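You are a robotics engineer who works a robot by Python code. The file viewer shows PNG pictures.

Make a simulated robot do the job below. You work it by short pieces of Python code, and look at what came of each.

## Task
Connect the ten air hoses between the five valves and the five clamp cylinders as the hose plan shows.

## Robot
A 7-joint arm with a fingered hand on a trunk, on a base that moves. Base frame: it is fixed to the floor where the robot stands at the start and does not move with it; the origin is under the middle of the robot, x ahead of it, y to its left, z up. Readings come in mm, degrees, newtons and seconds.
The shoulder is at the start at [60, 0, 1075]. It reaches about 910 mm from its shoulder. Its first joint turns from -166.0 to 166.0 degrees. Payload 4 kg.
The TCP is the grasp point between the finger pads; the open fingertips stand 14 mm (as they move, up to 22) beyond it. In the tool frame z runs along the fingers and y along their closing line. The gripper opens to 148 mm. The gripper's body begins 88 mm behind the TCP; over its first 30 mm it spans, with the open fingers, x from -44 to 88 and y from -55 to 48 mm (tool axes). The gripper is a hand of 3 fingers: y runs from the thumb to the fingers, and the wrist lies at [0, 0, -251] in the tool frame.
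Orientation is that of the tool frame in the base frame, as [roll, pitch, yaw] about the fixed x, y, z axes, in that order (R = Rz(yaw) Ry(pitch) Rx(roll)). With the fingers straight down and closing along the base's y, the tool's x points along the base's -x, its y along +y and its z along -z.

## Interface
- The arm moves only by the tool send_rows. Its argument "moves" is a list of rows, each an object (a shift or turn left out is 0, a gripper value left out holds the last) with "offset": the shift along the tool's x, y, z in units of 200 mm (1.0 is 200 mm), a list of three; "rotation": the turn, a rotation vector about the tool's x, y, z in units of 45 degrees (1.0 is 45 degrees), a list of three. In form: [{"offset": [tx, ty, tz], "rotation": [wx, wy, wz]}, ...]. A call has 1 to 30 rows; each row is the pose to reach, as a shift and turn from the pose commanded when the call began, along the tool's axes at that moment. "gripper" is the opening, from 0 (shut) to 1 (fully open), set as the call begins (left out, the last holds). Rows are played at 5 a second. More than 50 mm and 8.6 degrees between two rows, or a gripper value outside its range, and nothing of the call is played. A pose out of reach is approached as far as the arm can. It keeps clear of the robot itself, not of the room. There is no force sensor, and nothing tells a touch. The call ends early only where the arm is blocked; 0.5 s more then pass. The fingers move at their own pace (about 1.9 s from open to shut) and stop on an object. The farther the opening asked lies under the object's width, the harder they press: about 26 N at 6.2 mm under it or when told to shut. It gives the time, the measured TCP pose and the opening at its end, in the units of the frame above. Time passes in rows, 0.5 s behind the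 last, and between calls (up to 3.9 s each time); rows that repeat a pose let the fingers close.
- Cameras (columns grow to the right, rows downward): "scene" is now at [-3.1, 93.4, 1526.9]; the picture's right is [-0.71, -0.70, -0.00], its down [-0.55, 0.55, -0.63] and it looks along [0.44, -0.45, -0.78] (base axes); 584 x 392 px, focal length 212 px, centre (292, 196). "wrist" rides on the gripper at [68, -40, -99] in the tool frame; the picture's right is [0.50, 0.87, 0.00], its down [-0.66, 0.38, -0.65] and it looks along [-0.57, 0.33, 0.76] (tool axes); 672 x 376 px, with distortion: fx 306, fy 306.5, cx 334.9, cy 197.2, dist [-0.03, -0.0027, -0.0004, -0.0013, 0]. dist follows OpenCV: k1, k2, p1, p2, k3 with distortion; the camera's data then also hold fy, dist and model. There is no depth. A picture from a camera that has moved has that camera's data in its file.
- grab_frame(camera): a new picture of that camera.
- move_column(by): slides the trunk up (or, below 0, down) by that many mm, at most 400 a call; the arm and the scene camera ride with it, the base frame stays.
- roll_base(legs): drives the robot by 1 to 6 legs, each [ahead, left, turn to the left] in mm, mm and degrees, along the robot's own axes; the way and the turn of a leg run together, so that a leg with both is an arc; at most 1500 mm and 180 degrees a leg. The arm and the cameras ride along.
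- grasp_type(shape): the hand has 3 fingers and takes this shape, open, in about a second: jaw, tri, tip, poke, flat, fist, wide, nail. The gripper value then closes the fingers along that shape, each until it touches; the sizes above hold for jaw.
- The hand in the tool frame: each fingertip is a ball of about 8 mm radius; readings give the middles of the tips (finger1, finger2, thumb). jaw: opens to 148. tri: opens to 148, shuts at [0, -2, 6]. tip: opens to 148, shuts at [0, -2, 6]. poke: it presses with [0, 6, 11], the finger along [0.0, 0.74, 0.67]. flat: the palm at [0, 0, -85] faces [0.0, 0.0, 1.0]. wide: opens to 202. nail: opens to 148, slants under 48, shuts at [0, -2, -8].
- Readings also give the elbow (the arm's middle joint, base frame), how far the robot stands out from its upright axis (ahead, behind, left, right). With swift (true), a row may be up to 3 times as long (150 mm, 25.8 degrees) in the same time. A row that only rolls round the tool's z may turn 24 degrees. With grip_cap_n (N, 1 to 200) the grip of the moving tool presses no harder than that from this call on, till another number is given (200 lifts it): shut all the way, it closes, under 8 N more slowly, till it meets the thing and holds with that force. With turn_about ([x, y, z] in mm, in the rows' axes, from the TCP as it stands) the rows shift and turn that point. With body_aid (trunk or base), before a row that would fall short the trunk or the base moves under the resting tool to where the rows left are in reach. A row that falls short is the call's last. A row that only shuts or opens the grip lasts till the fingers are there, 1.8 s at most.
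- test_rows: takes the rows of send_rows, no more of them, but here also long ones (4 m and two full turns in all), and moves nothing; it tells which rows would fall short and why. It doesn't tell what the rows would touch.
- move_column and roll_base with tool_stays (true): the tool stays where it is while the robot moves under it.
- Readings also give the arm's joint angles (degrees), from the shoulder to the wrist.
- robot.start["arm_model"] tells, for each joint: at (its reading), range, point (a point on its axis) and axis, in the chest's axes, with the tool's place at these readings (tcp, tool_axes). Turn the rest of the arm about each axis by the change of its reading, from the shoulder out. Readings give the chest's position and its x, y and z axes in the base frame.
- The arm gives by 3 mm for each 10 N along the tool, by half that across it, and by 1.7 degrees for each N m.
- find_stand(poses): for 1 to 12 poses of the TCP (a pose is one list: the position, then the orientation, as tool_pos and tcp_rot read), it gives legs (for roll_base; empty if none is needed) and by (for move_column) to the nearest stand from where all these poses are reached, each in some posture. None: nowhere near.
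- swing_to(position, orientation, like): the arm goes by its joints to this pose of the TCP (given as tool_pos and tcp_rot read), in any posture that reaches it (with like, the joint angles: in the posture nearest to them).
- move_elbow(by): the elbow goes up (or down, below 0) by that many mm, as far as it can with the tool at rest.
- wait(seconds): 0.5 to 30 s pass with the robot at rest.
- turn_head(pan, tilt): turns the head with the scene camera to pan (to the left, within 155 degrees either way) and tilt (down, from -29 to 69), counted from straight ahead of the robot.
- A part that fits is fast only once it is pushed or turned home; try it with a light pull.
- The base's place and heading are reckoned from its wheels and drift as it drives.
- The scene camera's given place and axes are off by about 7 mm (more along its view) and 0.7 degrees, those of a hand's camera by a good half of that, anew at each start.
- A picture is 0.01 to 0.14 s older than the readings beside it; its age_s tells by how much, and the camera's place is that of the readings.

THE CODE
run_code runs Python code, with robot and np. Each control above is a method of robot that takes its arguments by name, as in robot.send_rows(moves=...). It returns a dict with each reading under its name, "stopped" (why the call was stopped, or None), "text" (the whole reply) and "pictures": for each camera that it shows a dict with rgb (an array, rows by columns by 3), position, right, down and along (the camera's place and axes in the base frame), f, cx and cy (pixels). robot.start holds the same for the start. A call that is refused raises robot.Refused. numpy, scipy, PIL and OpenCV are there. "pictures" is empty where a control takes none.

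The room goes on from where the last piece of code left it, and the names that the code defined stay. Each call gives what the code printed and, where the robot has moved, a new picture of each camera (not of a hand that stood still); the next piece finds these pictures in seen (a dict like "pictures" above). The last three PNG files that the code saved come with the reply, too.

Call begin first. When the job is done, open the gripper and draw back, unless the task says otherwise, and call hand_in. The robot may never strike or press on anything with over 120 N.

Request:
begin()

```text
The code runs in /workdir/runs/start0.
t: 0.0
tool_pos: [92.6, -295.7, 1154.2]
tcp_rot: [-180.0, 0.0, -180.0]
finger_gap: 147.9
shape: jaw
fingertips: [[70.5, 41.0, 6.4], [-71.0, 40.9, 6.2], [0.8, -81.8, 6.0]]
joint angles: [-4.2, -34.0, -56.9, 108.9, -27.9, 91.2, -138.2]
elbow: [-108.4, -42.3, 1365.2]
trunk travel left (down, up): [-510.0, 80.0]
robot x, y, heading: [1.2, 0.9, -0.1]
stands out: [261.0, 285.0, 319.0, 386.0]
chest position: [-0.4, -0.3, 1073.6]
chest axes: [[1.0, 0.0, 0.0001], [0.0, 1.0, 0.0], [-0.0001, 0.0, 1.0]]
head pan, tilt: [-45.3, 51.1]
at 0 s; pictures: scene, wrist
```

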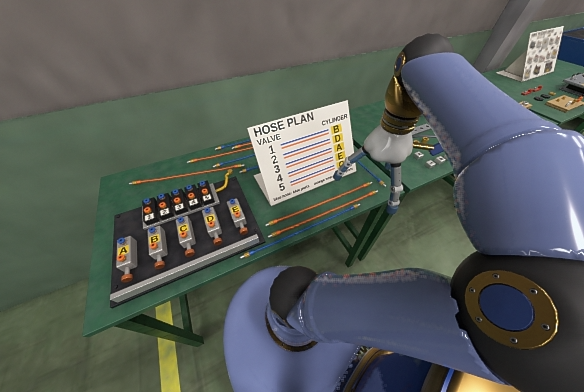

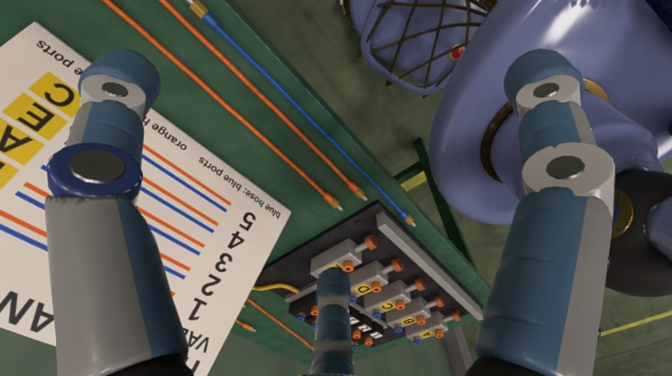

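```python
import json
from PIL import Image
s=robot.start
for k,v in s.items():
    if k!='pictures': print(k, v)
for c,p in s['pictures'].items():
    print(c,{k:v for k,v in p.items() if k!='rgb'})
im=Image.fromarray(s['pictures']['scene']['rgb'])
im.crop((70,80,450,350)).resize((1520,1080),Image.LANCZOS).save('a.png')
print([m for m in dir(robot) if not m.startswith('_')])
```

```text
stopped None
text t: 0.0
tool_pos: [92.6, -295.7, 1154.2]
tcp_rot: [-180.0, 0.0, -180.0]
finger_gap: 147.9
shape: jaw
fingertips: [[70.5, 41.0, 6.4], [-71.0, 40.9, 6.2], [0.8, -81.8, 6.0]]
joint angles: [-4.2, -34.0, -56.9, 108.9, -27.9, 91.2, -138.2]
elbow: [-108.4, -42.3, 1365.2]
trunk travel left (down, up): [-510.0, 80.0]
robot x, y, heading: [1.2, 0.9, -0.1]
stands out: [261.0, 285.0, 319.0, 386.0]
chest position: [-0.4, -0.3, 1073.6]
chest axes: [[1.0, 0.0, 0.0001], [0.0, 1.0, 0.0], [-0.0001, 0.0, 1.0]]
head pan, tilt: [-45.3, 51.1]
t 0.0
tool_pos [92.6, -295.7, 1154.2]
tcp_rot [-180.0, 0.0, -180.0]
finger_gap 147.9
shape jaw
fingertips [[70.5, 41.0, 6.4], [-71.0, 40.9, 6.2], [0.8, -81.8, 6.0]]
joint angles [-4.2, -34.0, -56.9, 108.9, -27.9, 91.2, -138.2]
elbow [-108.4, -42.3, 1365.2]
trunk travel left (down, up) [-510.0, 80.0]
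robot x, y, heading [1.2, 0.9, -0.1]
stands out [261.0, 285.0, 319.0, 386.0]
chest position [-0.4, -0.3, 1073.6]
chest axes [[1.0, 0.0, 0.0001], [0.0, 1.0, 0.0], [-0.0001, 0.0, 1.0]]
head pan, tilt [-45.3, 51.1]
arm_model {'at': [-4.25, -33.96, -56.95, 108.85, -27.92, 91.17, -138.23], 'range': [[-164.0, 164.0], [-84.0, 118.0], [-147.0, 147.0], [2.0, 147.0], [-164.0, 164.0], [-115.0, 115.0], [-172.0, 172.0]], 'point': [[60.1, 0.0, -161.7], [60.1, 0.0, 0.2], [3.8, -4.2, 83.9], [-108.7, -43.2, 290.5], [-53.0, -131.3, 324.9], [93.4, -295.4, 329.3], [93.4, -295.4, 259.3]], 'axis': [[-0.0001, 0.0, -1.0], [-0.0741, 0.9973, 0.0], [-0.5571, -0.0414, 0.8294], [0.6529, 0.5954, 0.4682], [0.6657, -0.7459, 0.0203], [0.7461, 0.6658, 0.0001], [0.0, 0.0001, -1.0]], 'slides': [False, False, False, False, False, False, False], 'tcp': [93.4, -295.3, 78.6], 'tool_axes': [[-1.0, 0.0003, 0.0], [0.0003, 1.0, 0.0001], [0.0, 0.0001, -1.0]]}
scene {'position': array([  -3.1,   93.4, 1526.9]), 'right': array([-7.102e-01, -7.040e-01, -1.000e-04]), 'down': array([-0.5478,  0.5527, -0.6281]), 'along': array([ 0.4422, -0.446 , -0.7782]), 'f': 211.7, 'cx': 292.0, 'cy': 196.0, 'age_s': 0.028}
wrist {'position': array([  23.4, -335.8, 1252.1]), 'right': array([-5.005e-01,  8.658e-01, -1.000e-04]), 'down': array([0.6541, 0.3782, 0.6551]), 'along': array([ 0.5672,  0.3278, -0.7555]), 'f': 306.0, 'cx': 334.9, 'cy': 197.2, 'fy': 306.5, 'dist': array([-0.03  , -0.0027, -0.0004, -0.0013,  0.    ]), 'model': 'radial', 'age_s': 0.046}
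['Refused', 'start']
at 0 s; pictures: a.png
```

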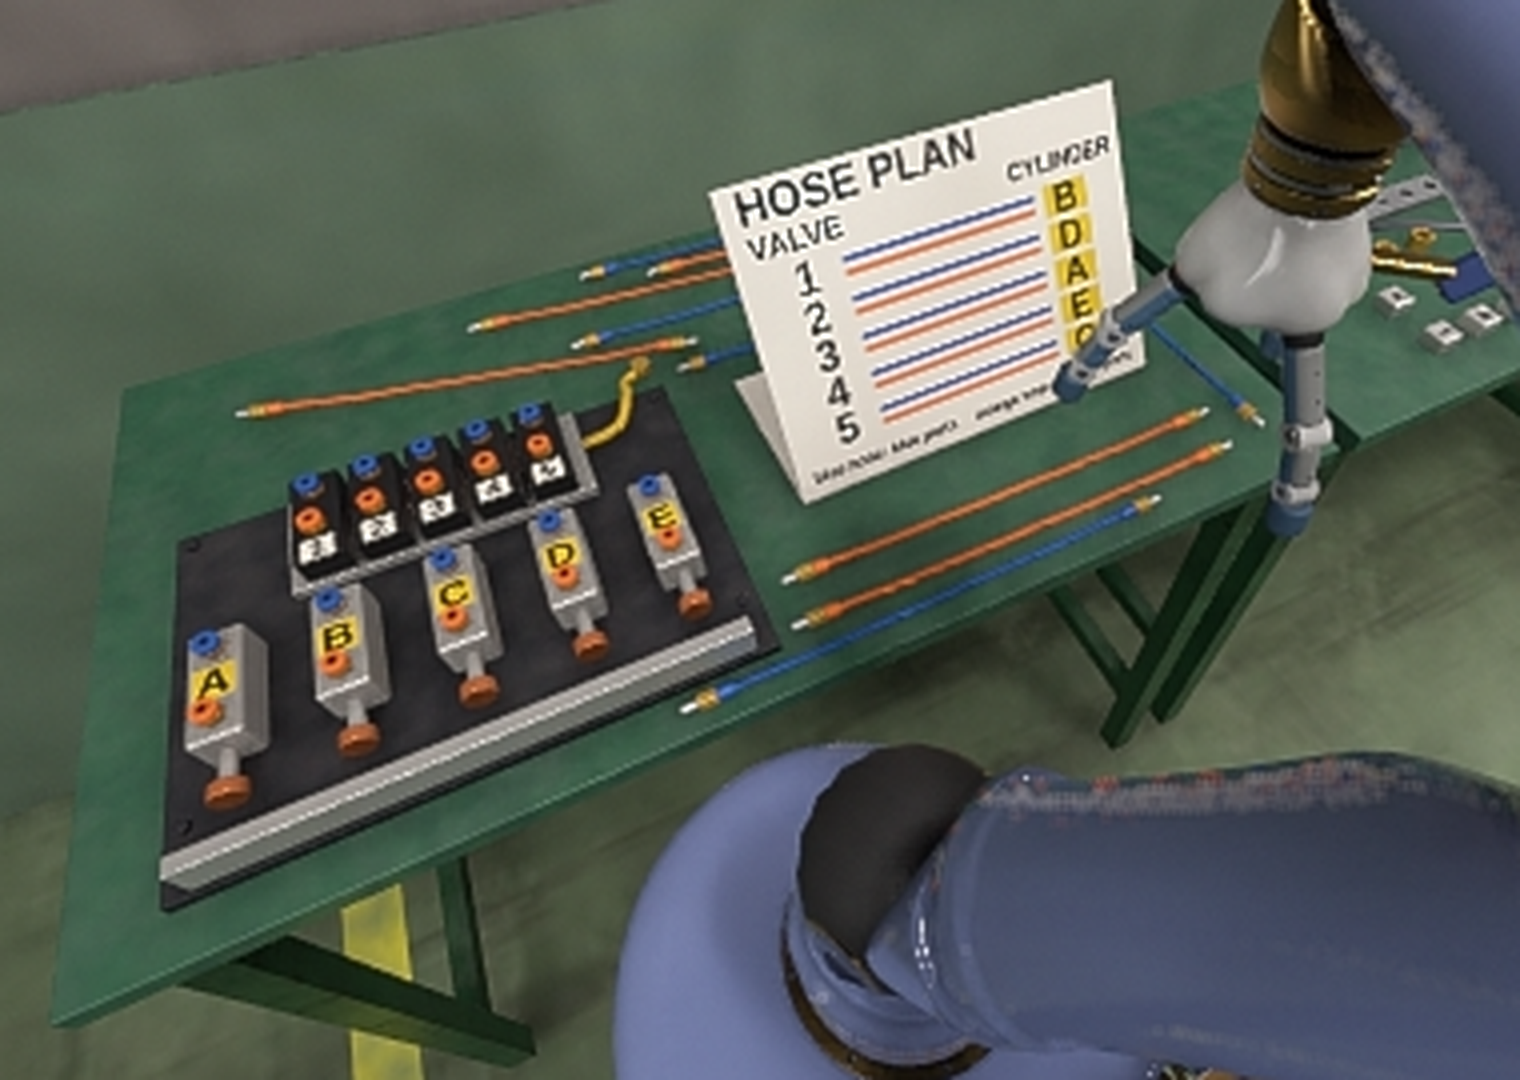

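```python
import time, cv2
from scipy.spatial.transform import Rotation as Rot
from PIL import Image, ImageDraw
def ray(p,u,v):
    if 'dist' in p:
        K=np.array([[p['f'],0,p['cx']],[0,p['fy'],p['cy']],[0,0,1.]])
        x,y=cv2.undistortPoints(np.array([[[u,v]]],float),K,np.array(p['dist'],float))[0,0]
    else:
        x=(u-p['cx'])/p['f'];y=(v-p['cy'])/p['f']
    d=x*np.array(p['right'])+y*np.array(p['down'])+np.array(p['along'])
    return np.array(p['position'],float),d/np.linalg.norm(d)
def onz(p,u,v,z):
    o,d=ray(p,u,v);return o+d*(z-o[2])/d[2]
def proj(p,X):
    X=np.atleast_2d(np.array(X,float))-np.array(p['position'])
    c=np.stack([X@p['right'],X@p['down'],X@p['along']],1)
    x=c[:,0]/c[:,2];y=c[:,1]/c[:,2]
    if 'dist' in p:
        k1,k2,p1,p2,k3=p['dist'];r2=x*x+y*y;k=1+k1*r2+k2*r2*r2+k3*r2**3
        x,y=x*k+2*p1*x*y+p2*(r2+2*x*x),y*k+p1*(r2+2*y*y)+2*p2*x*y
        return np.stack([x*p['f']+p['cx'],y*p['fy']+p['cy']],1)
    return np.stack([x*p['f']+p['cx'],y*p['f']+p['cy']],1)
def tri(obs):
    A=np.zeros((3,3));b=np.zeros(3);rs=[]
    for p,u,v in obs:
        o,d=ray(p,u,v);M=np.eye(3)-np.outer(d,d);A+=M;b+=M@o;rs.append((o,M))
    X=np.linalg.solve(A,b)
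    return X,[round(float(np.linalg.norm(M@(X-o))),1) for o,M in rs]
def crop(p,box,k,name):
    im=Image.fromarray(p['rgb']).crop(box)
    im.resize((int(im.width*k),int(im.height*k)),Image.BICUBIC).save(name)
np.set_printoptions(precision=1,suppress=True)
S0=robot.start['pictures']['scene'];W0=robot.start['pictures']['wrist']
for a,b in [((70+685/4,80+709/4),(413,225)),((70+785/4,80+580/4),(341,210)),((70+795/4,80+626/4),(365,199)),((70+805/4,80+502/4),(291,211))]:
    print(tri([(S0,*a),(W0,*b)]))
crop(W0,(0,0,672,376),2,'a.png')
```

```text
(array([320. ,   9.9, 840.4]), [1.4, 1.4])
(array([ 355.4, -132. ,  840.7]), [1.5, 1.5])
(array([ 312.9, -107.3,  838.6]), [2.1, 2.1])
(array([ 413.8, -208.5,  832. ]), [2.7, 2.7])
at 0 s; pictures: a.png
```

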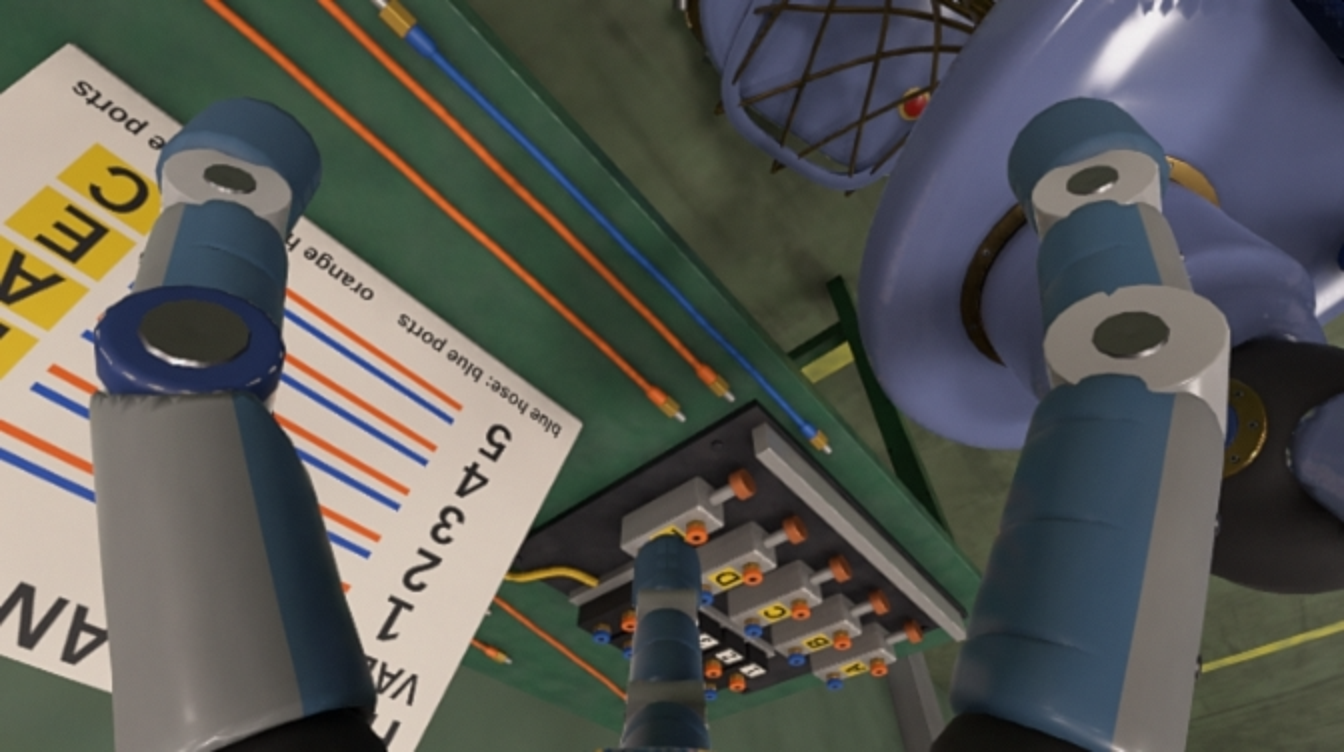

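```python
def ortho(p,z,xr,yr,res=1.0,name=None,grid=100):
    # image: up = +x, right = -y
    xs=np.arange(xr[1],xr[0],-res);ys=np.arange(yr[1],yr[0],-res)
    Y,X=np.meshgrid(ys,xs)
    P=np.stack([X.ravel(),Y.ravel(),np.full(X.size,z)],1)
    uv=proj(p,P).astype(np.float32)
    bad=((P-p['position'])@p['along'])<10
    uv[bad]=-100
    im=cv2.remap(p['rgb'],uv[:,0].reshape(X.shape),uv[:,1].reshape(X.shape),cv2.INTER_CUBIC)
    im=Image.fromarray(im);d=ImageDraw.Draw(im)
    if grid:
      for x in range(int(np.ceil(xr[0]/grid))*grid,int(xr[1]),grid):
        r=(xr[1]-x)/res;d.line([(0,r),(12,r)],fill='yellow');d.text((14,r-5),str(x),fill='yellow')
        for y in range(int(np.ceil(yr[0]/grid))*grid,int(yr[1]),grid):
            c=(yr[1]-y)/res;d.line([(c-3,r),(c+3,r)],fill='yellow');d.line([(c,r-3),(c,r+3)],fill='yellow')
      for y in range(int(np.ceil(yr[0]/grid))*grid,int(yr[1]),grid):
        c=(yr[1]-y)/res;d.text((c-8,2),str(y),fill='yellow')
    if name: im.save(name)
    return im
ortho(S0,836,(-300,1200),(-1000,500),1.2,'a.png')
```

```text
at 0 s; pictures: a.png
```

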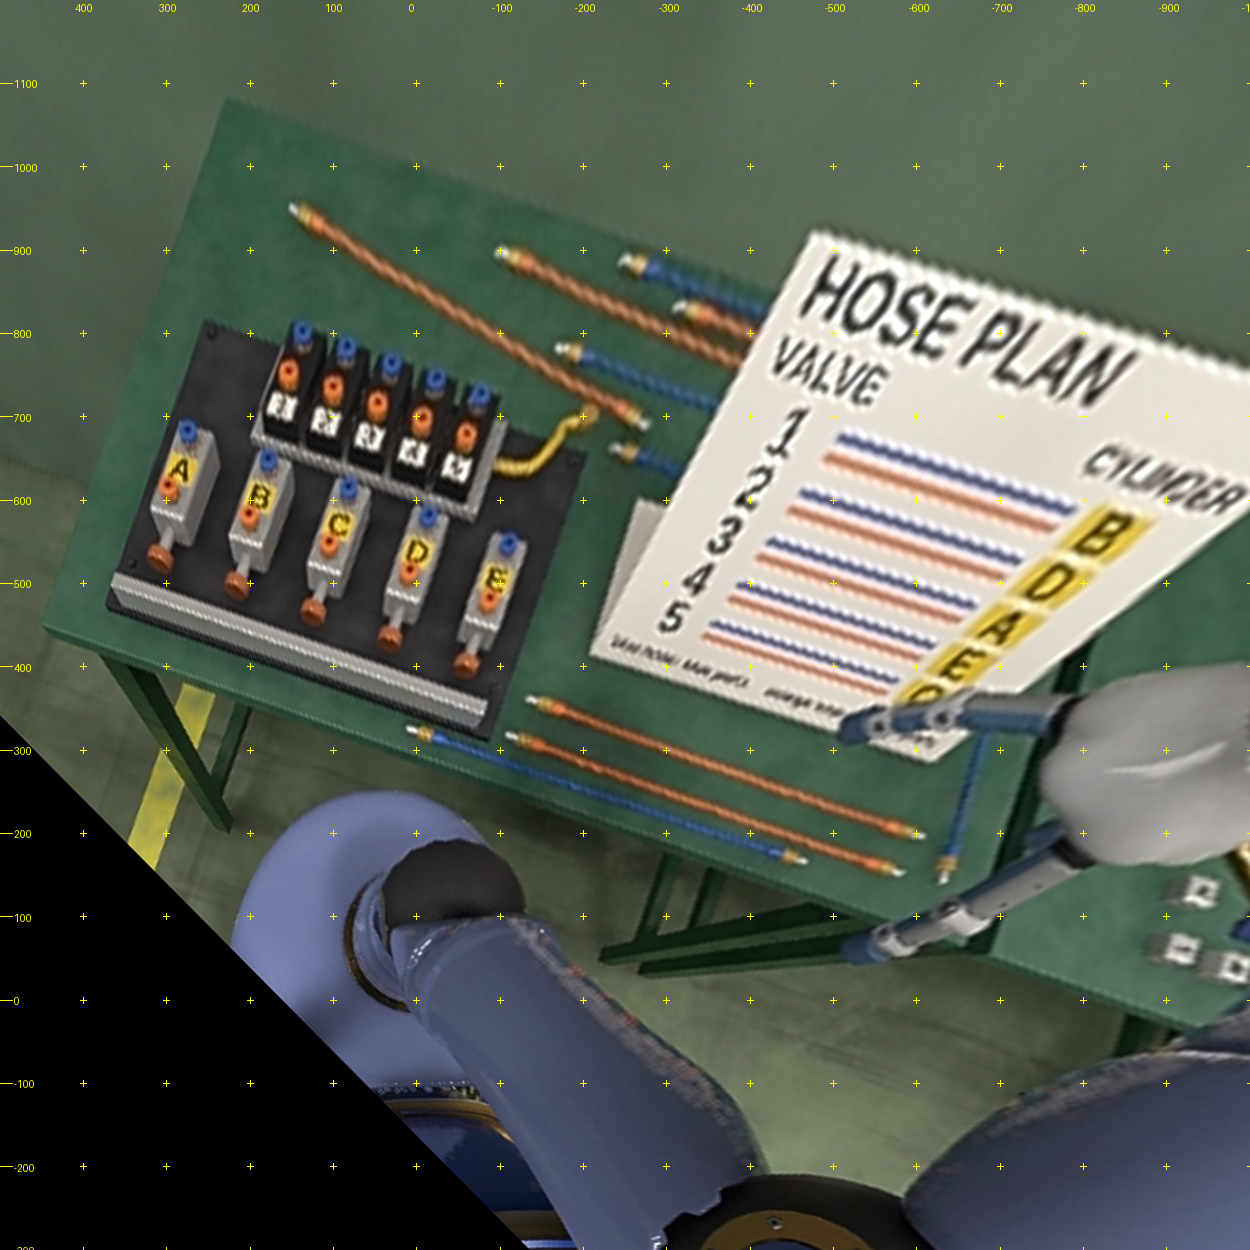

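```python
ims=[]
for pan,tilt in [(0,45),(60,45),(-19,69),(-100,45)]:
    r=robot.turn_head(pan=pan,tilt=tilt)
    p=robot.grab_frame(camera='scene')
    if not ims: print(p.keys(), p['text'])
    p=p['pictures']['scene'];ims.append(p)
    print(p['position'])
A=np.vstack([np.hstack([ims[0]['rgb'],ims[1]['rgb']]),np.hstack([ims[2]['rgb'],ims[3]['rgb']])])
Image.fromarray(A).resize((1752,1176),Image.BICUBIC).save('a.png')
r=robot.turn_head(pan=-19,tilt=48)
```

```text
dict_keys(['stopped', 'text', 'taken', 'pictures']) taken
[  27.   150.8 1536. ]
[ -16.6  226.5 1536. ]
[  -4.6  131.8 1505.1]
[ -75.4   65.3 1535.8]
at 9 s; pictures: scene, wrist, a.png
```

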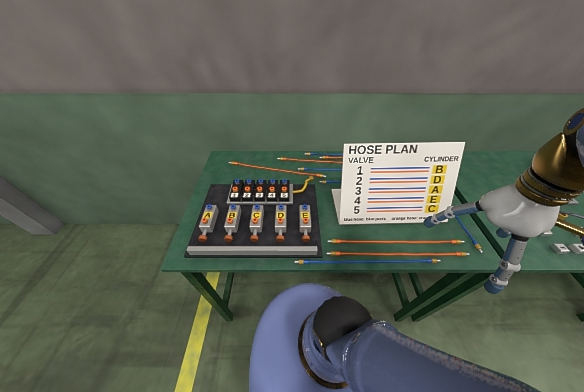

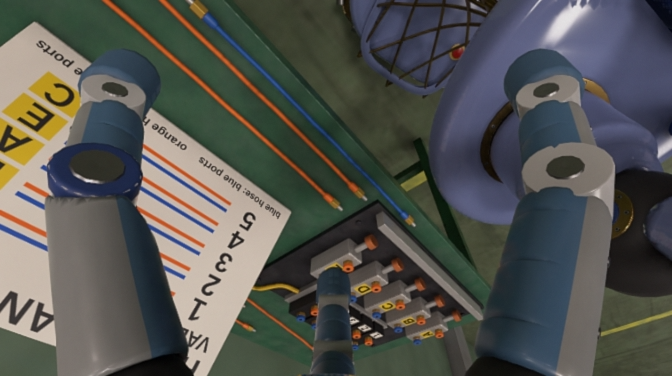

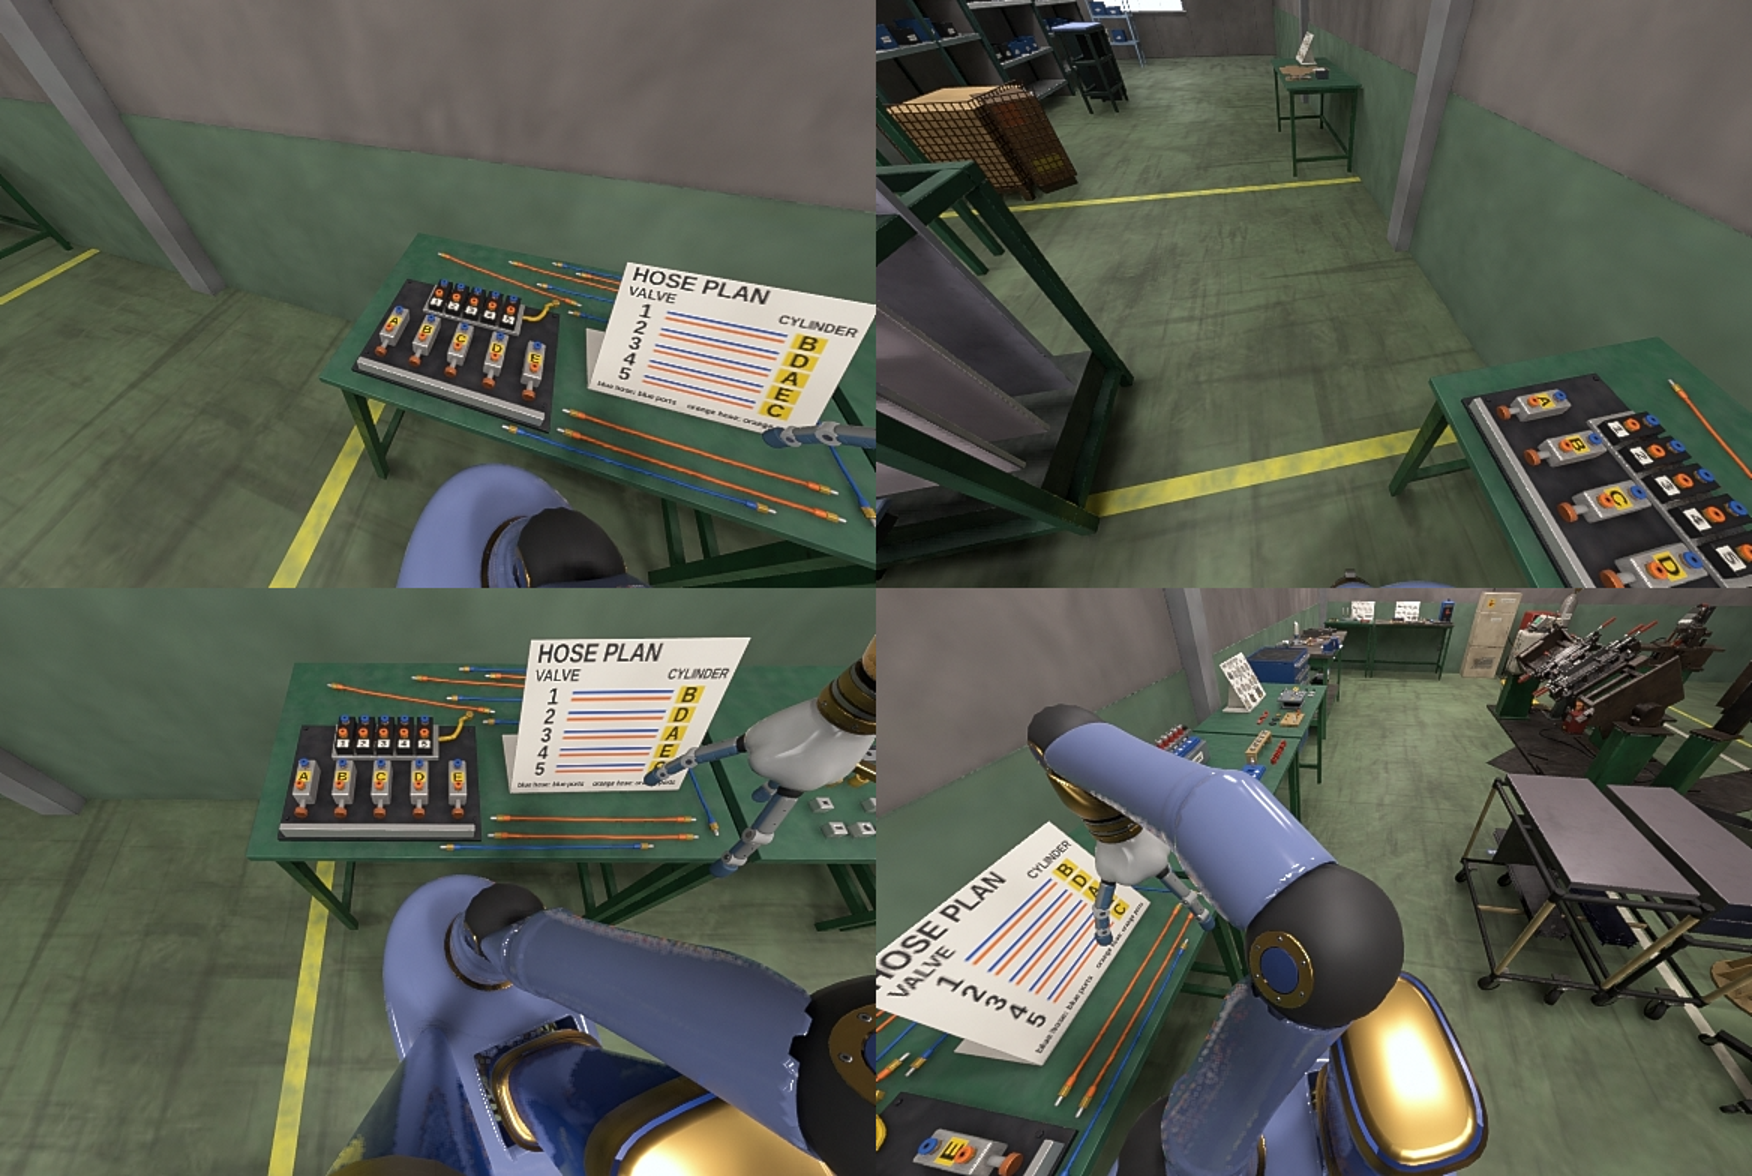

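```python
ST={}
def upd(r):
    global ST
    ST={k:v for k,v in r.items() if k not in('pictures','text')}
    if r.get('stopped'): print('STOPPED:',r['stopped'])
    return r
Z={"offset":[0,0,0],"rotation":[0,0,0]}
ims=[]
for sh in ['jaw','tri','tip','nail']:
    r=robot.grasp_type(shape=sh);print(sh,r['finger_gap'],r['fingertips'])
    for g in [0.5,0.25,0.1,0.0]:
        r=upd(robot.send_rows(moves=[Z]*3,gripper=g))
        print('  ',g,r['t'],r['finger_gap'],r['fingertips'],list(r['pictures']))
        if g==0.1: ims.append(robot.grab_frame(camera='wrist')['pictures']['wrist']['rgb'])
print(r['text'])
A=np.vstack([np.hstack(ims[:2]),np.hstack(ims[2:])])
Image.fromarray(A).save('a.png')
```

```text
jaw 147.9 [[70.5, 41.0, 6.4], [-71.0, 40.9, 6.2], [0.8, -81.8, 6.0]]
   0.5 12.1 74.1 [[40.0, 23.3, 6.8], [-39.0, 22.9, 5.9], [-0.4, -44.6, 6.5]] []
   0.25 13.9 36.3 [[23.0, 13.3, 5.6], [-22.9, 13.2, 5.7], [-0.8, -27.3, 6.1]] []
   0.1 15.5 14.2 [[11.2, 5.8, 4.9], [-11.1, 5.5, 5.2], [0.3, -13.1, 4.8]] []
   0.0 16.9 0.0 [[5.3, 3.5, 6.6], [-4.7, 2.9, 6.0], [0.3, -5.6, 5.1]] []
tri 140.7 [[64.2, 36.6, 9.4], [-64.4, 37.1, 7.7], [0.2, -75.4, 9.5]]
   0.5 20.2 73.9 [[39.3, 23.2, 6.1], [-38.8, 23.9, 6.0], [-0.1, -45.1, 6.0]] []
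   0.25 22.0 36.7 [[23.0, 13.7, 6.6], [-22.0, 12.5, 6.5], [-0.5, -25.9, 5.8]] []
   0.1 23.6 14.4 [[13.2, 7.1, 5.9], [-13.3, 6.9, 5.9], [-0.9, -15.2, 6.7]] []
   0.0 24.8 0.1 [[5.1, 3.1, 5.9], [-5.3, 2.9, 5.6], [-0.1, -5.1, 5.7]] []
tip 139.6 [[66.2, 38.3, 8.1], [-65.8, 37.4, 8.0], [0.2, -75.8, 8.9]]
   0.5 28.1 73.2 [[37.0, 22.5, 5.6], [-37.3, 22.4, 5.3], [-0.3, -45.3, 6.0]] []
   0.25 29.7 35.6 [[23.2, 12.7, 5.8], [-23.2, 13.5, 5.7], [0.3, -26.2, 6.1]] []
   0.1 31.1 15.3 [[6.7, 4.6, 2.1], [-6.4, 4.3, 2.4], [0.1, -9.9, 2.9]] []
   0.0 32.6 0.0 [[4.5, 3.9, 4.8], [-5.4, 3.4, 3.9], [-0.4, -5.1, 5.2]] []
nail 140.9 [[64.5, 38.1, 9.3], [-65.0, 37.9, 9.3], [0.2, -76.4, 9.0]]
   0.5 35.8 71.4 [[38.0, 21.8, 5.5], [-37.8, 21.4, 6.0], [-0.1, -43.9, 5.7]] []
   0.25 37.4 36.8 [[23.0, 14.1, -7.7], [-22.5, 13.6, -8.4], [-0.1, -27.3, -8.1]] []
   0.1 39.0 13.2 [[13.5, 6.6, -8.3], [-13.1, 7.9, -6.7], [-0.3, -15.5, -7.6]] []
   0.0 40.2 0.0 [[4.3, 4.1, -7.4], [-5.7, 4.1, -8.6], [-0.4, -4.9, -9.3]] []
t: 40.2
tool_pos: [92.6, -295.7, 1154.2]
tcp_rot: [-180.0, 0.0, -180.0]
finger_gap: 0.0
shape: nail
fingertips: [[4.3, 4.1, -7.4], [-5.7, 4.1, -8.6], [-0.4, -4.9, -9.3]]
joint angles: [-4.2, -34.0, -56.9, 108.9, -27.9, 91.2, -138.2]
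elbow: [-108.4, -42.3, 1365.2]
joints allow a turn about the tool's z of: [340.0, 0.0]
trunk travel left (down, up): [-510.0, 80.0]
robot x, y, heading: [1.2, 0.9, -0.1]
stands out: [261.0, 285.0, 316.0, 357.0]
chest position: [-0.4, -0.3, 1073.6]
chest axes: [[1.0, 0.0, 0.0001], [0.0, 1.0, 0.0], [-0.0001, 0.0, 1.0]]
head pan, tilt: [-19.1, 48.0]
at 40 s; pictures: scene, wrist, a.png
```

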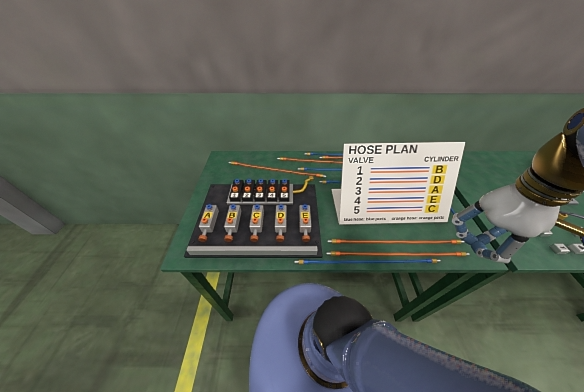

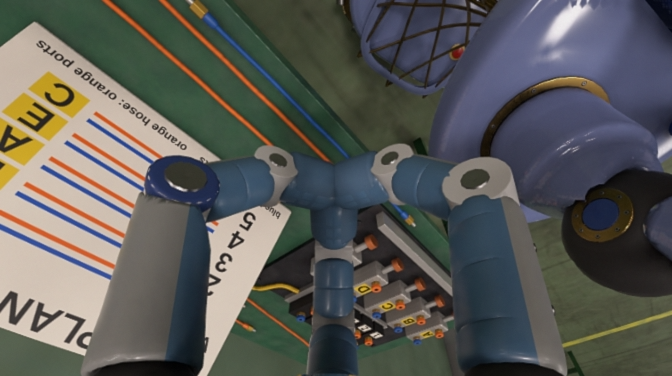

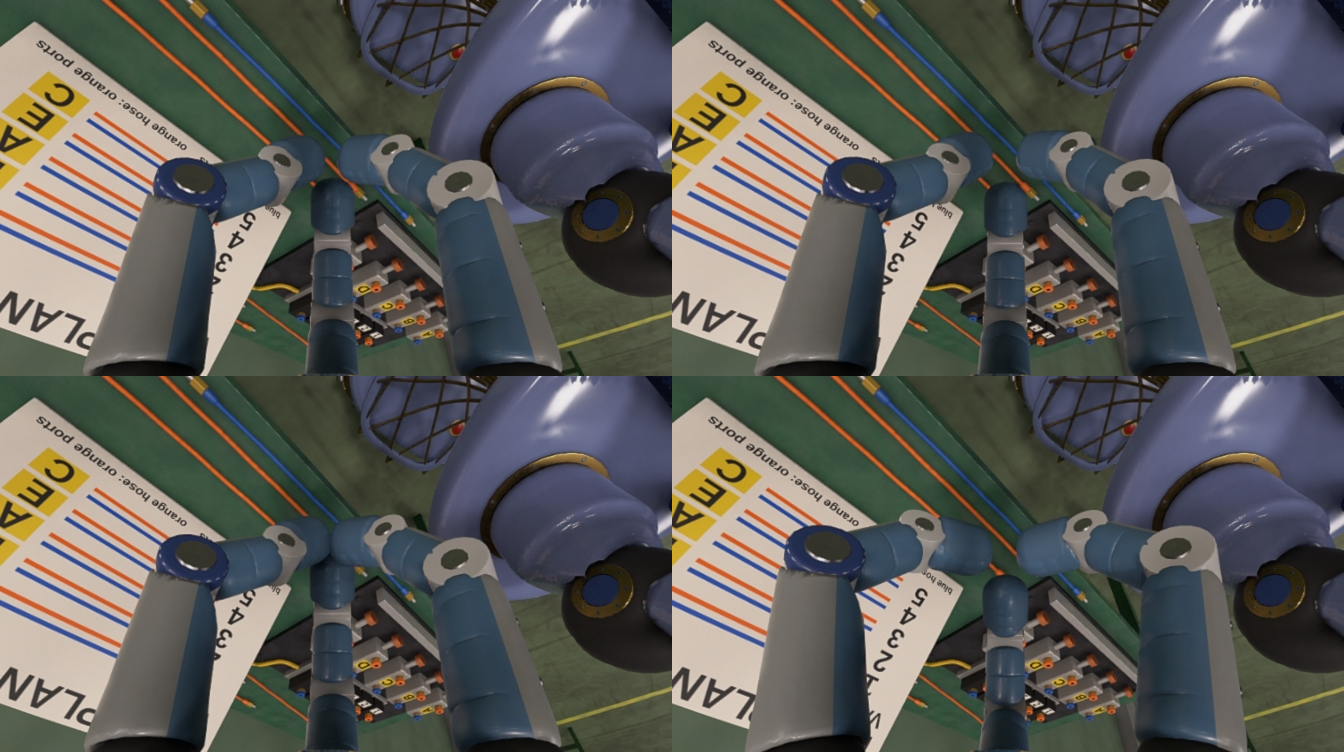

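```python
def Rm(rpy): return Rot.from_euler('xyz',rpy,degrees=True).as_matrix()
def rpy(R): return Rot.from_matrix(R).as_euler('xyz',degrees=True)
def rv(v): return Rot.from_rotvec(np.radians(np.array(v,float))).as_matrix()
def unit(v): v=np.array(v,float);return v/np.linalg.norm(v)
def meas(): return np.array(ST['tool_pos'],float),Rm(ST['tcp_rot'])
CMD=list(meas())
def sync(): CMD[0],CMD[1]=meas()
def mkrows(way,step=40,astep=7):
    p0,R0=CMD;pa,Ra=p0,R0;out=[]
    for pb,Rb in way:
        pb=np.array(pb,float)
        w=Rot.from_matrix(Ra.T@Rb).as_rotvec()
        n=max(1,int(np.ceil(max(np.linalg.norm(pb-pa)/step,np.degrees(np.linalg.norm(w))/astep))))
        for i in range(1,n+1):
            out.append((pa+(pb-pa)*i/n,Ra@Rot.from_rotvec(w*i/n).as_matrix()))
        pa,Ra=pb,Rb
    return out
def rel(poses):
    p0,R0=CMD
    return [{"offset":(R0.T@(p-p0)/200).tolist(),"rotation":(np.degrees(Rot.from_matrix(R0.T@R).as_rotvec())/45).tolist()} for p,R in poses]
def play(poses,**kw):
    ok=True
    for i in range(0,len(poses),30):
        ch=poses[i:i+30]
        r=upd(robot.send_rows(moves=rel(ch),**kw))
        CMD[0],CMD[1]=ch[-1][0].copy(),ch[-1][1].copy()
        p,R=meas();e=np.linalg.norm(p-CMD[0]);a=np.degrees(np.linalg.norm(Rot.from_matrix(R.T@CMD[1]).as_rotvec()))
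        if r.get('stopped') or e>12 or a>5:
            print('off by',e,a);print(r['text']);sync();return False
    return True
def go(p=None,R=None,step=40,astep=7,**kw):
    return play(mkrows([(CMD[0] if p is None else p,CMD[1] if R is None else R)],step,astep),**kw)
def gow(way,step=40,astep=7,**kw): return play(mkrows(way,step,astep),**kw)
def test(way):
    ps=[(np.array(p,float),R) for p,R in way]
    return robot.test_rows(moves=rel(ps))['text']
def grip(g,n=3,**kw):
    r=upd(robot.send_rows(moves=[Z]*n,gripper=g,**kw));return r['finger_gap'],r['fingertips']
def snap(c='wrist'):
    p=robot.grab_frame(camera=c)['pictures'][c];p['tool']=meas();p['tips']=ST.get('fingertips');return p
def show():
    print('pos',ST['tool_pos'],'rot',ST['tcp_rot'],'q',ST['joint angles'],'elb',ST['elbow'],'gap',ST['finger_gap'],'chest',ST['chest position'],'t',ST['t'])
TH=np.radians(-18.8)
U=np.array([np.cos(TH),np.sin(TH),0]);V=np.array([-np.sin(TH),np.cos(TH),0]);Zw=np.array([0,0,1.])
def T(u,v,z): return u*U+v*V+z*Zw
def Ti(p): p=np.array(p);return np.stack([p@U,p@V,p@Zw],-1)
def Rzx(z,x):
    z=unit(z);x=np.array(x,float);x=unit(x-z*(x@z));return np.stack([x,np.cross(z,x),z],1)
upd(robot.grasp_type(shape='jaw'));sync()
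# camera axes in tool frame
p,R=meas();w=snap()
CAMP=R.T@(w['position']-p);CAMR=R.T@np.stack([w['right'],w['down'],w['along']],1)
print(CAMP,np.round(CAMR,4).tolist())
def campose(c,look,up):
    a=unit(look);d=-np.array(up,float);d=unit(d-a*(d@a));r=np.cross(d,a)
    R=np.stack([r,d,a],1)@CAMR.T;R=Rot.from_matrix(R).as_matrix()
    return np.array(c)-R@CAMP,R
for up in [U,-U,V,-V]:
    p,R=campose(T(520,250,1250),-Zw,up)
    print(p,rpy(R),R[:,2]);print(test([(CMD[0]+[0,0,100],CMD[1]),(p,R)]))
```

```text
[ 69.2 -40.1 -97.9] [[0.5005, -0.6541, -0.5672], [0.8658, 0.3781, 0.3278], [0.0001, -0.6551, 0.7555]]
[ 576.3   67.8 1123.6] [-156.5  -34.6  -56.2] [ 0.6 -0.2 -0.8]
every row is in reach
fingertips at the last pose, as now bent (base frame): [[589.0, -6.0, 1142.0], [528.0, 84.0, 1067.0], [631.0, 121.0, 1143.0]]
[ 569.3   70.4 1123.6] [-156.5  -34.6  123.8] [-0.6  0.2 -0.8]
would fall short: row 2 (row 2: joint 6 at its end (1 is at the shoulder); short by 175.0 mm and 18.0 degrees; no clear posture reaches the last pose from here; it does with the base 200.0 mm ahead and 0.0 to the left; with body_aid the robot looks for a place from which the rows are in reach)
fingertips at the last pose, as now bent (base frame): [[559.0, 145.0, 1142.0], [619.0, 54.0, 1067.0], [516.0, 18.0, 1143.0]]
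[ 574.1   72.6 1123.6] [-156.5  -34.6   33.8] [ 0.2  0.6 -0.8]
every row is in reach
fingertips at the last pose, as now bent (base frame): [[649.0, 84.0, 1142.0], [559.0, 24.0, 1067.0], [522.0, 127.0, 1143.0]]
[ 571.5   65.6 1123.6] [-156.5  -34.6 -146.2] [-0.2 -0.6 -0.8]
every row is in reach
fingertips at the last pose, as now bent (base frame): [[498.0, 54.0, 1142.0], [589.0, 115.0, 1067.0], [625.0, 12.0, 1143.0]]
at 41 s; pictures: scene, wrist
```

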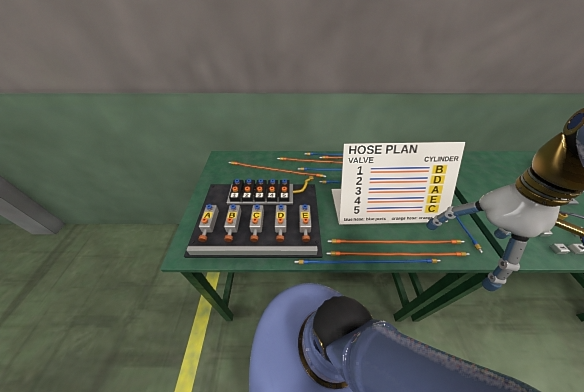

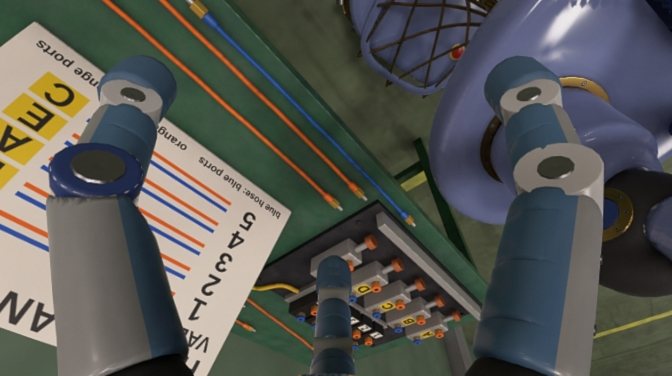

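```python
for z in [1050,1100,1120,1150]:
    a=onz(S0,70+710/4,80+192/4,z);b=onz(S0,70+1111/4,80+80/4,z);print(z,Ti(a),Ti(b),np.linalg.norm(a-b))
print(Ti(onz(S0,70+805/4,80+502/4,833)),Ti(onz(S0,70+1145/4,80+367/4,833)),Ti(onz(S0,70+735/4,80+382/4,833)))
p,R=campose(T(520,250,1330),-Zw,U)
print(gow([(CMD[0]+[100,0,100],CMD[1]),(p,R)]));show()
V1=snap()
p,R=campose(T(520,250,1150),-Zw,U)
print(go(p,R));show()
V2=snap();crop(V1,(0,0,672,376),2,'a.png');crop(V2,(0,0,672,376),2,'b.png')
```

```text
1050 [ 694.8  -80.4 1050. ] [ 702.5 -562.8 1050. ] 482.41644406868164
1100 [ 618.5  -62.8 1100. ] [ 625.4 -494.6 1100. ] 431.8380792051166
1120 [ 588.   -55.8 1120. ] [ 594.5 -467.3 1120. ] 411.6067332596908
1150 [ 542.2  -45.2 1150. ] [ 548.3 -426.4 1150. ] 381.25971434155184
[461.5 -64.4 833. ] [ 465.  -493.4  833. ] [654.  -59.1 833. ]
True
pos [576.0, 66.3, 1201.9] rot [-157.1, -34.4, -56.1] q [-127.2, -19.8, -91.3, 95.6, -57.1, 64.7, -172.7] elb [159.4, -71.1, 1391.2] gap 147.5 chest [-0.3, -0.1, 1073.4] t 46.8
True
pos [576.1, 69.3, 1023.1] rot [-156.8, -34.5, -56.4] q [-142.6, -27.4, -111.7, 117.4, -82.2, 50.0, -141.8] elb [215.5, -74.8, 1367.4] gap 147.5 chest [-0.2, -0.2, 1073.8] t 48.4
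at 48 s; pictures: scene, wrist, a.png, b.png
```

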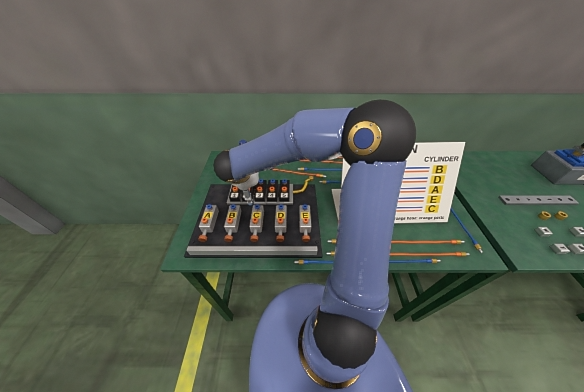

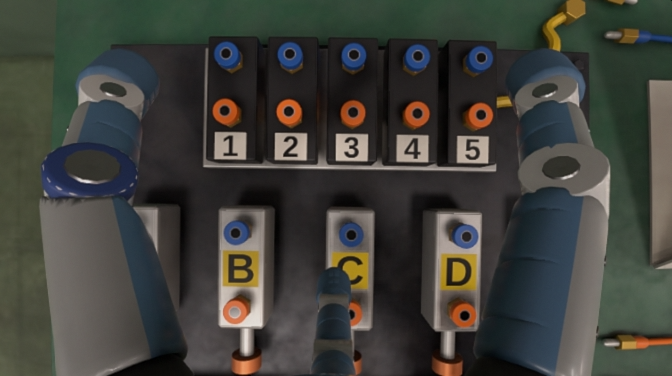

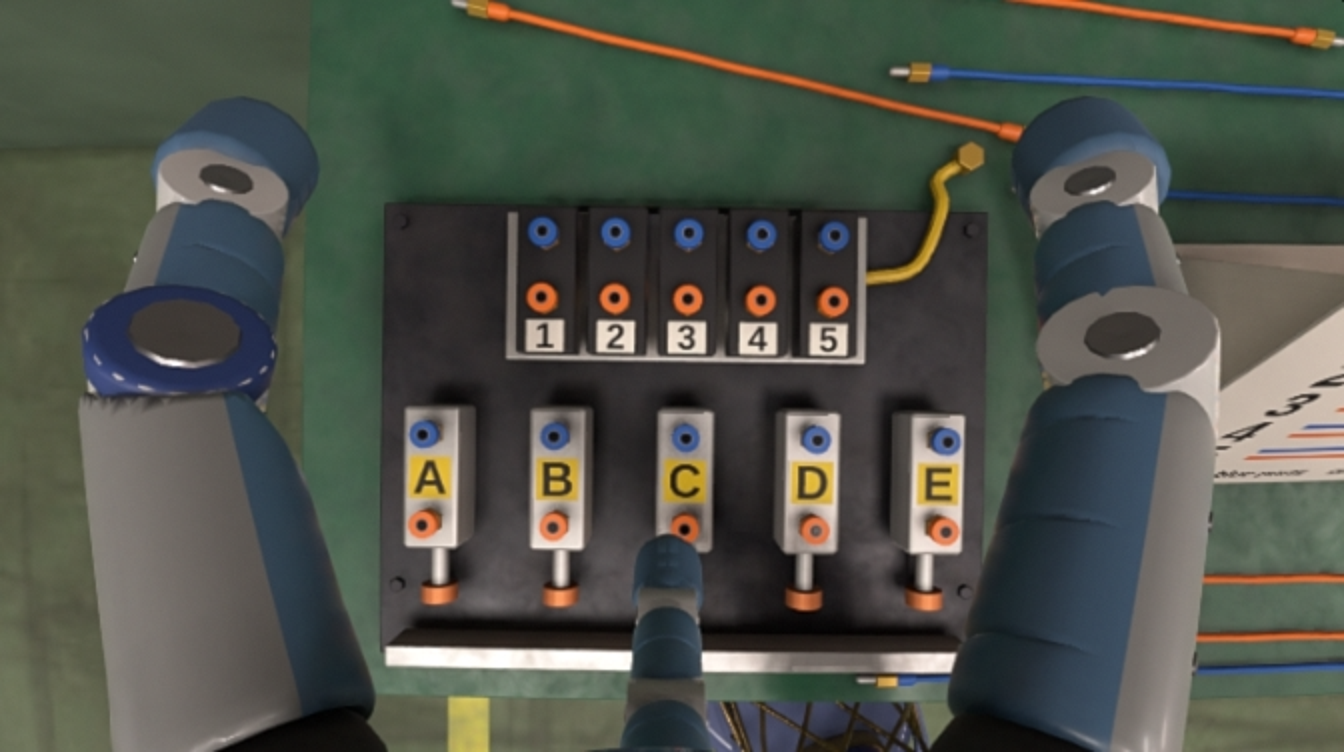

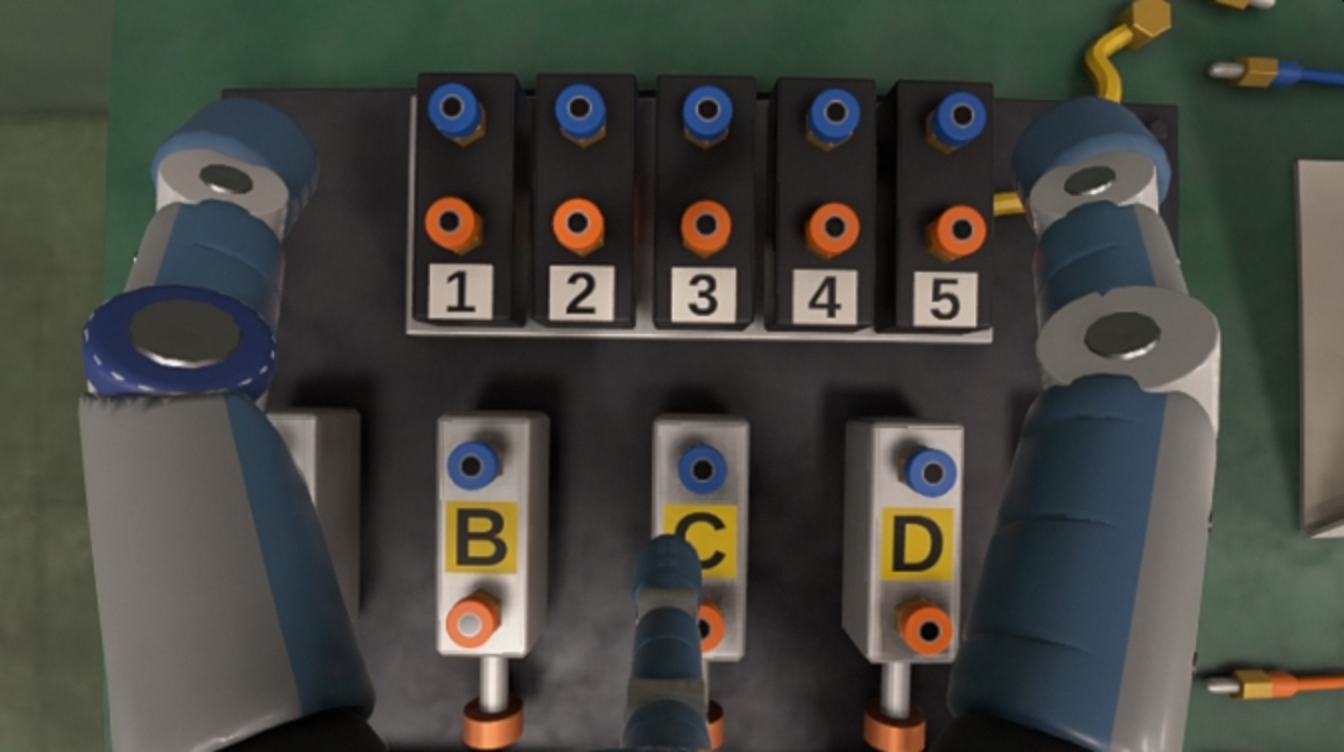

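```python
def lookat(tgt,dist,az,tilt,roll=0):
    # camera looks at tgt; heading az (deg from U), tilt from straight down toward heading; picture up = heading
    h=np.cos(np.radians(az))*U+np.sin(np.radians(az))*V
    a=-Zw*np.cos(np.radians(tilt))+h*np.sin(np.radians(tilt))
    up=rv(a*roll)@(h*np.cos(np.radians(tilt))+Zw*np.sin(np.radians(tilt)))
    return campose(np.array(tgt)-a*dist,a,up)
VS=[V1,V2]
for tg,d,az,tl,ro in [((560,240),220,0,-25,0),((560,240),220,0,25,0),((560,300),230,-45,0,0),((560,240),240,-80,-25,0),((560,200),240,-80,15,0),((540,240),260,30,0,0),((540,200),260,45,-30,0)]:
    p,R=lookat(T(*tg,905),d,az,tl,ro)
    t=test([(p,R)]);print(Ti(p),t)
    low=min((p+R@np.array(f))[2] for f in ST['fingertips'])
    if 'every row' in t and low>945:
        print(go(p,R));show();robot.wait(seconds=0.5);VS.append(snap())
print(len(VS))
A=[v['rgb'] for v in VS[2:]]
while len(A)%2: A.append(A[0]*0)
Image.fromarray(np.vstack([np.hstack(A[i:i+2]) for i in range(0,len(A),2)])).save('a.png')
```

```text
[602.9 239.9 988.3] would fall short: row 1 (row 1: joint 7 at its end (1 is at the shoulder); short by 6.0 mm and 2.0 degrees; another posture of the arm reaches the last pose; with body_aid the robot looks for a place from which the rows are in reach)
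fingertips at the last pose, as now bent (base frame): [[665.0, -47.0, 993.0], [576.0, 58.0, 959.0], [711.0, 87.0, 993.0]]
[523.8 239.9 991.4] every row is in reach
fingertips at the last pose, as now bent (base frame): [[572.0, -16.0, 1025.0], [548.0, 68.0, 913.0], [618.0, 119.0, 1025.0]]
[ 562.6  297.3 1008.6] would fall short: row 1 (row 1: joint 1, 6 at its end (1 is at the shoulder); short by 10.0 mm and 7.0 degrees; another posture of the arm reaches the last pose; with body_aid the robot looks for a place from which the rows are in reach)
fingertips at the last pose, as now bent (base frame): [[581.0, 38.0, 1030.0], [604.0, 152.0, 949.0], [708.0, 100.0, 1030.0]]
[ 568.8  189.4 1006.4] every row is in reach
fingertips at the last pose, as now bent (base frame): [[524.0, -33.0, 1011.0], [612.0, 72.0, 977.0], [664.0, -55.0, 1011.0]]
True
pos [600.9, -4.1, 1004.8] rot [-172.0, -13.8, -129.6] q [-155.5, -51.2, -119.7, 70.7, -55.3, 91.5, -108.9] elb [320.7, -85.5, 1268.9] gap 147.5 chest [-0.3, -0.3, 1073.1] t 51.3
[ 555.4  225.4 1015.7] would fall short: row 1 (row 1: joint 1, 6 at its end (1 is at the shoulder); short by 22.0 mm and 22.0 degrees; another posture of the arm reaches the last pose; with body_aid the robot looks for a place from which the rows are in reach)
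fingertips at the last pose, as now bent (base frame): [[525.0, 18.0, 1045.0], [606.0, 75.0, 943.0], [665.0, -4.0, 1045.0]]
[ 543.3  241.8 1038.6] would fall short: row 1 (row 1: joint 7 at its end (1 is at the shoulder); short by 4.0 mm and 8.0 degrees; another posture of the arm reaches the last pose; with body_aid the robot looks for a place from which the rows are in reach)
fingertips at the last pose, as now bent (base frame): [[641.0, -9.0, 1060.0], [536.0, 43.0, 979.0], [614.0, 131.0, 1060.0]]
[ 589.6  249.5 1018.9] would fall short: row 1 (row 1: joint 7 at its end (1 is at the shoulder); short by 25.0 mm and 48.0 degrees; another posture of the arm reaches the last pose; with body_aid the robot looks for a place from which the rows are in reach)
fingertips at the last pose, as now bent (base frame): [[708.0, 1.0, 1020.0], [568.0, 11.0, 996.0], [645.0, 128.0, 1020.0]]
3
at 52 s; pictures: scene, wrist, a.png
```

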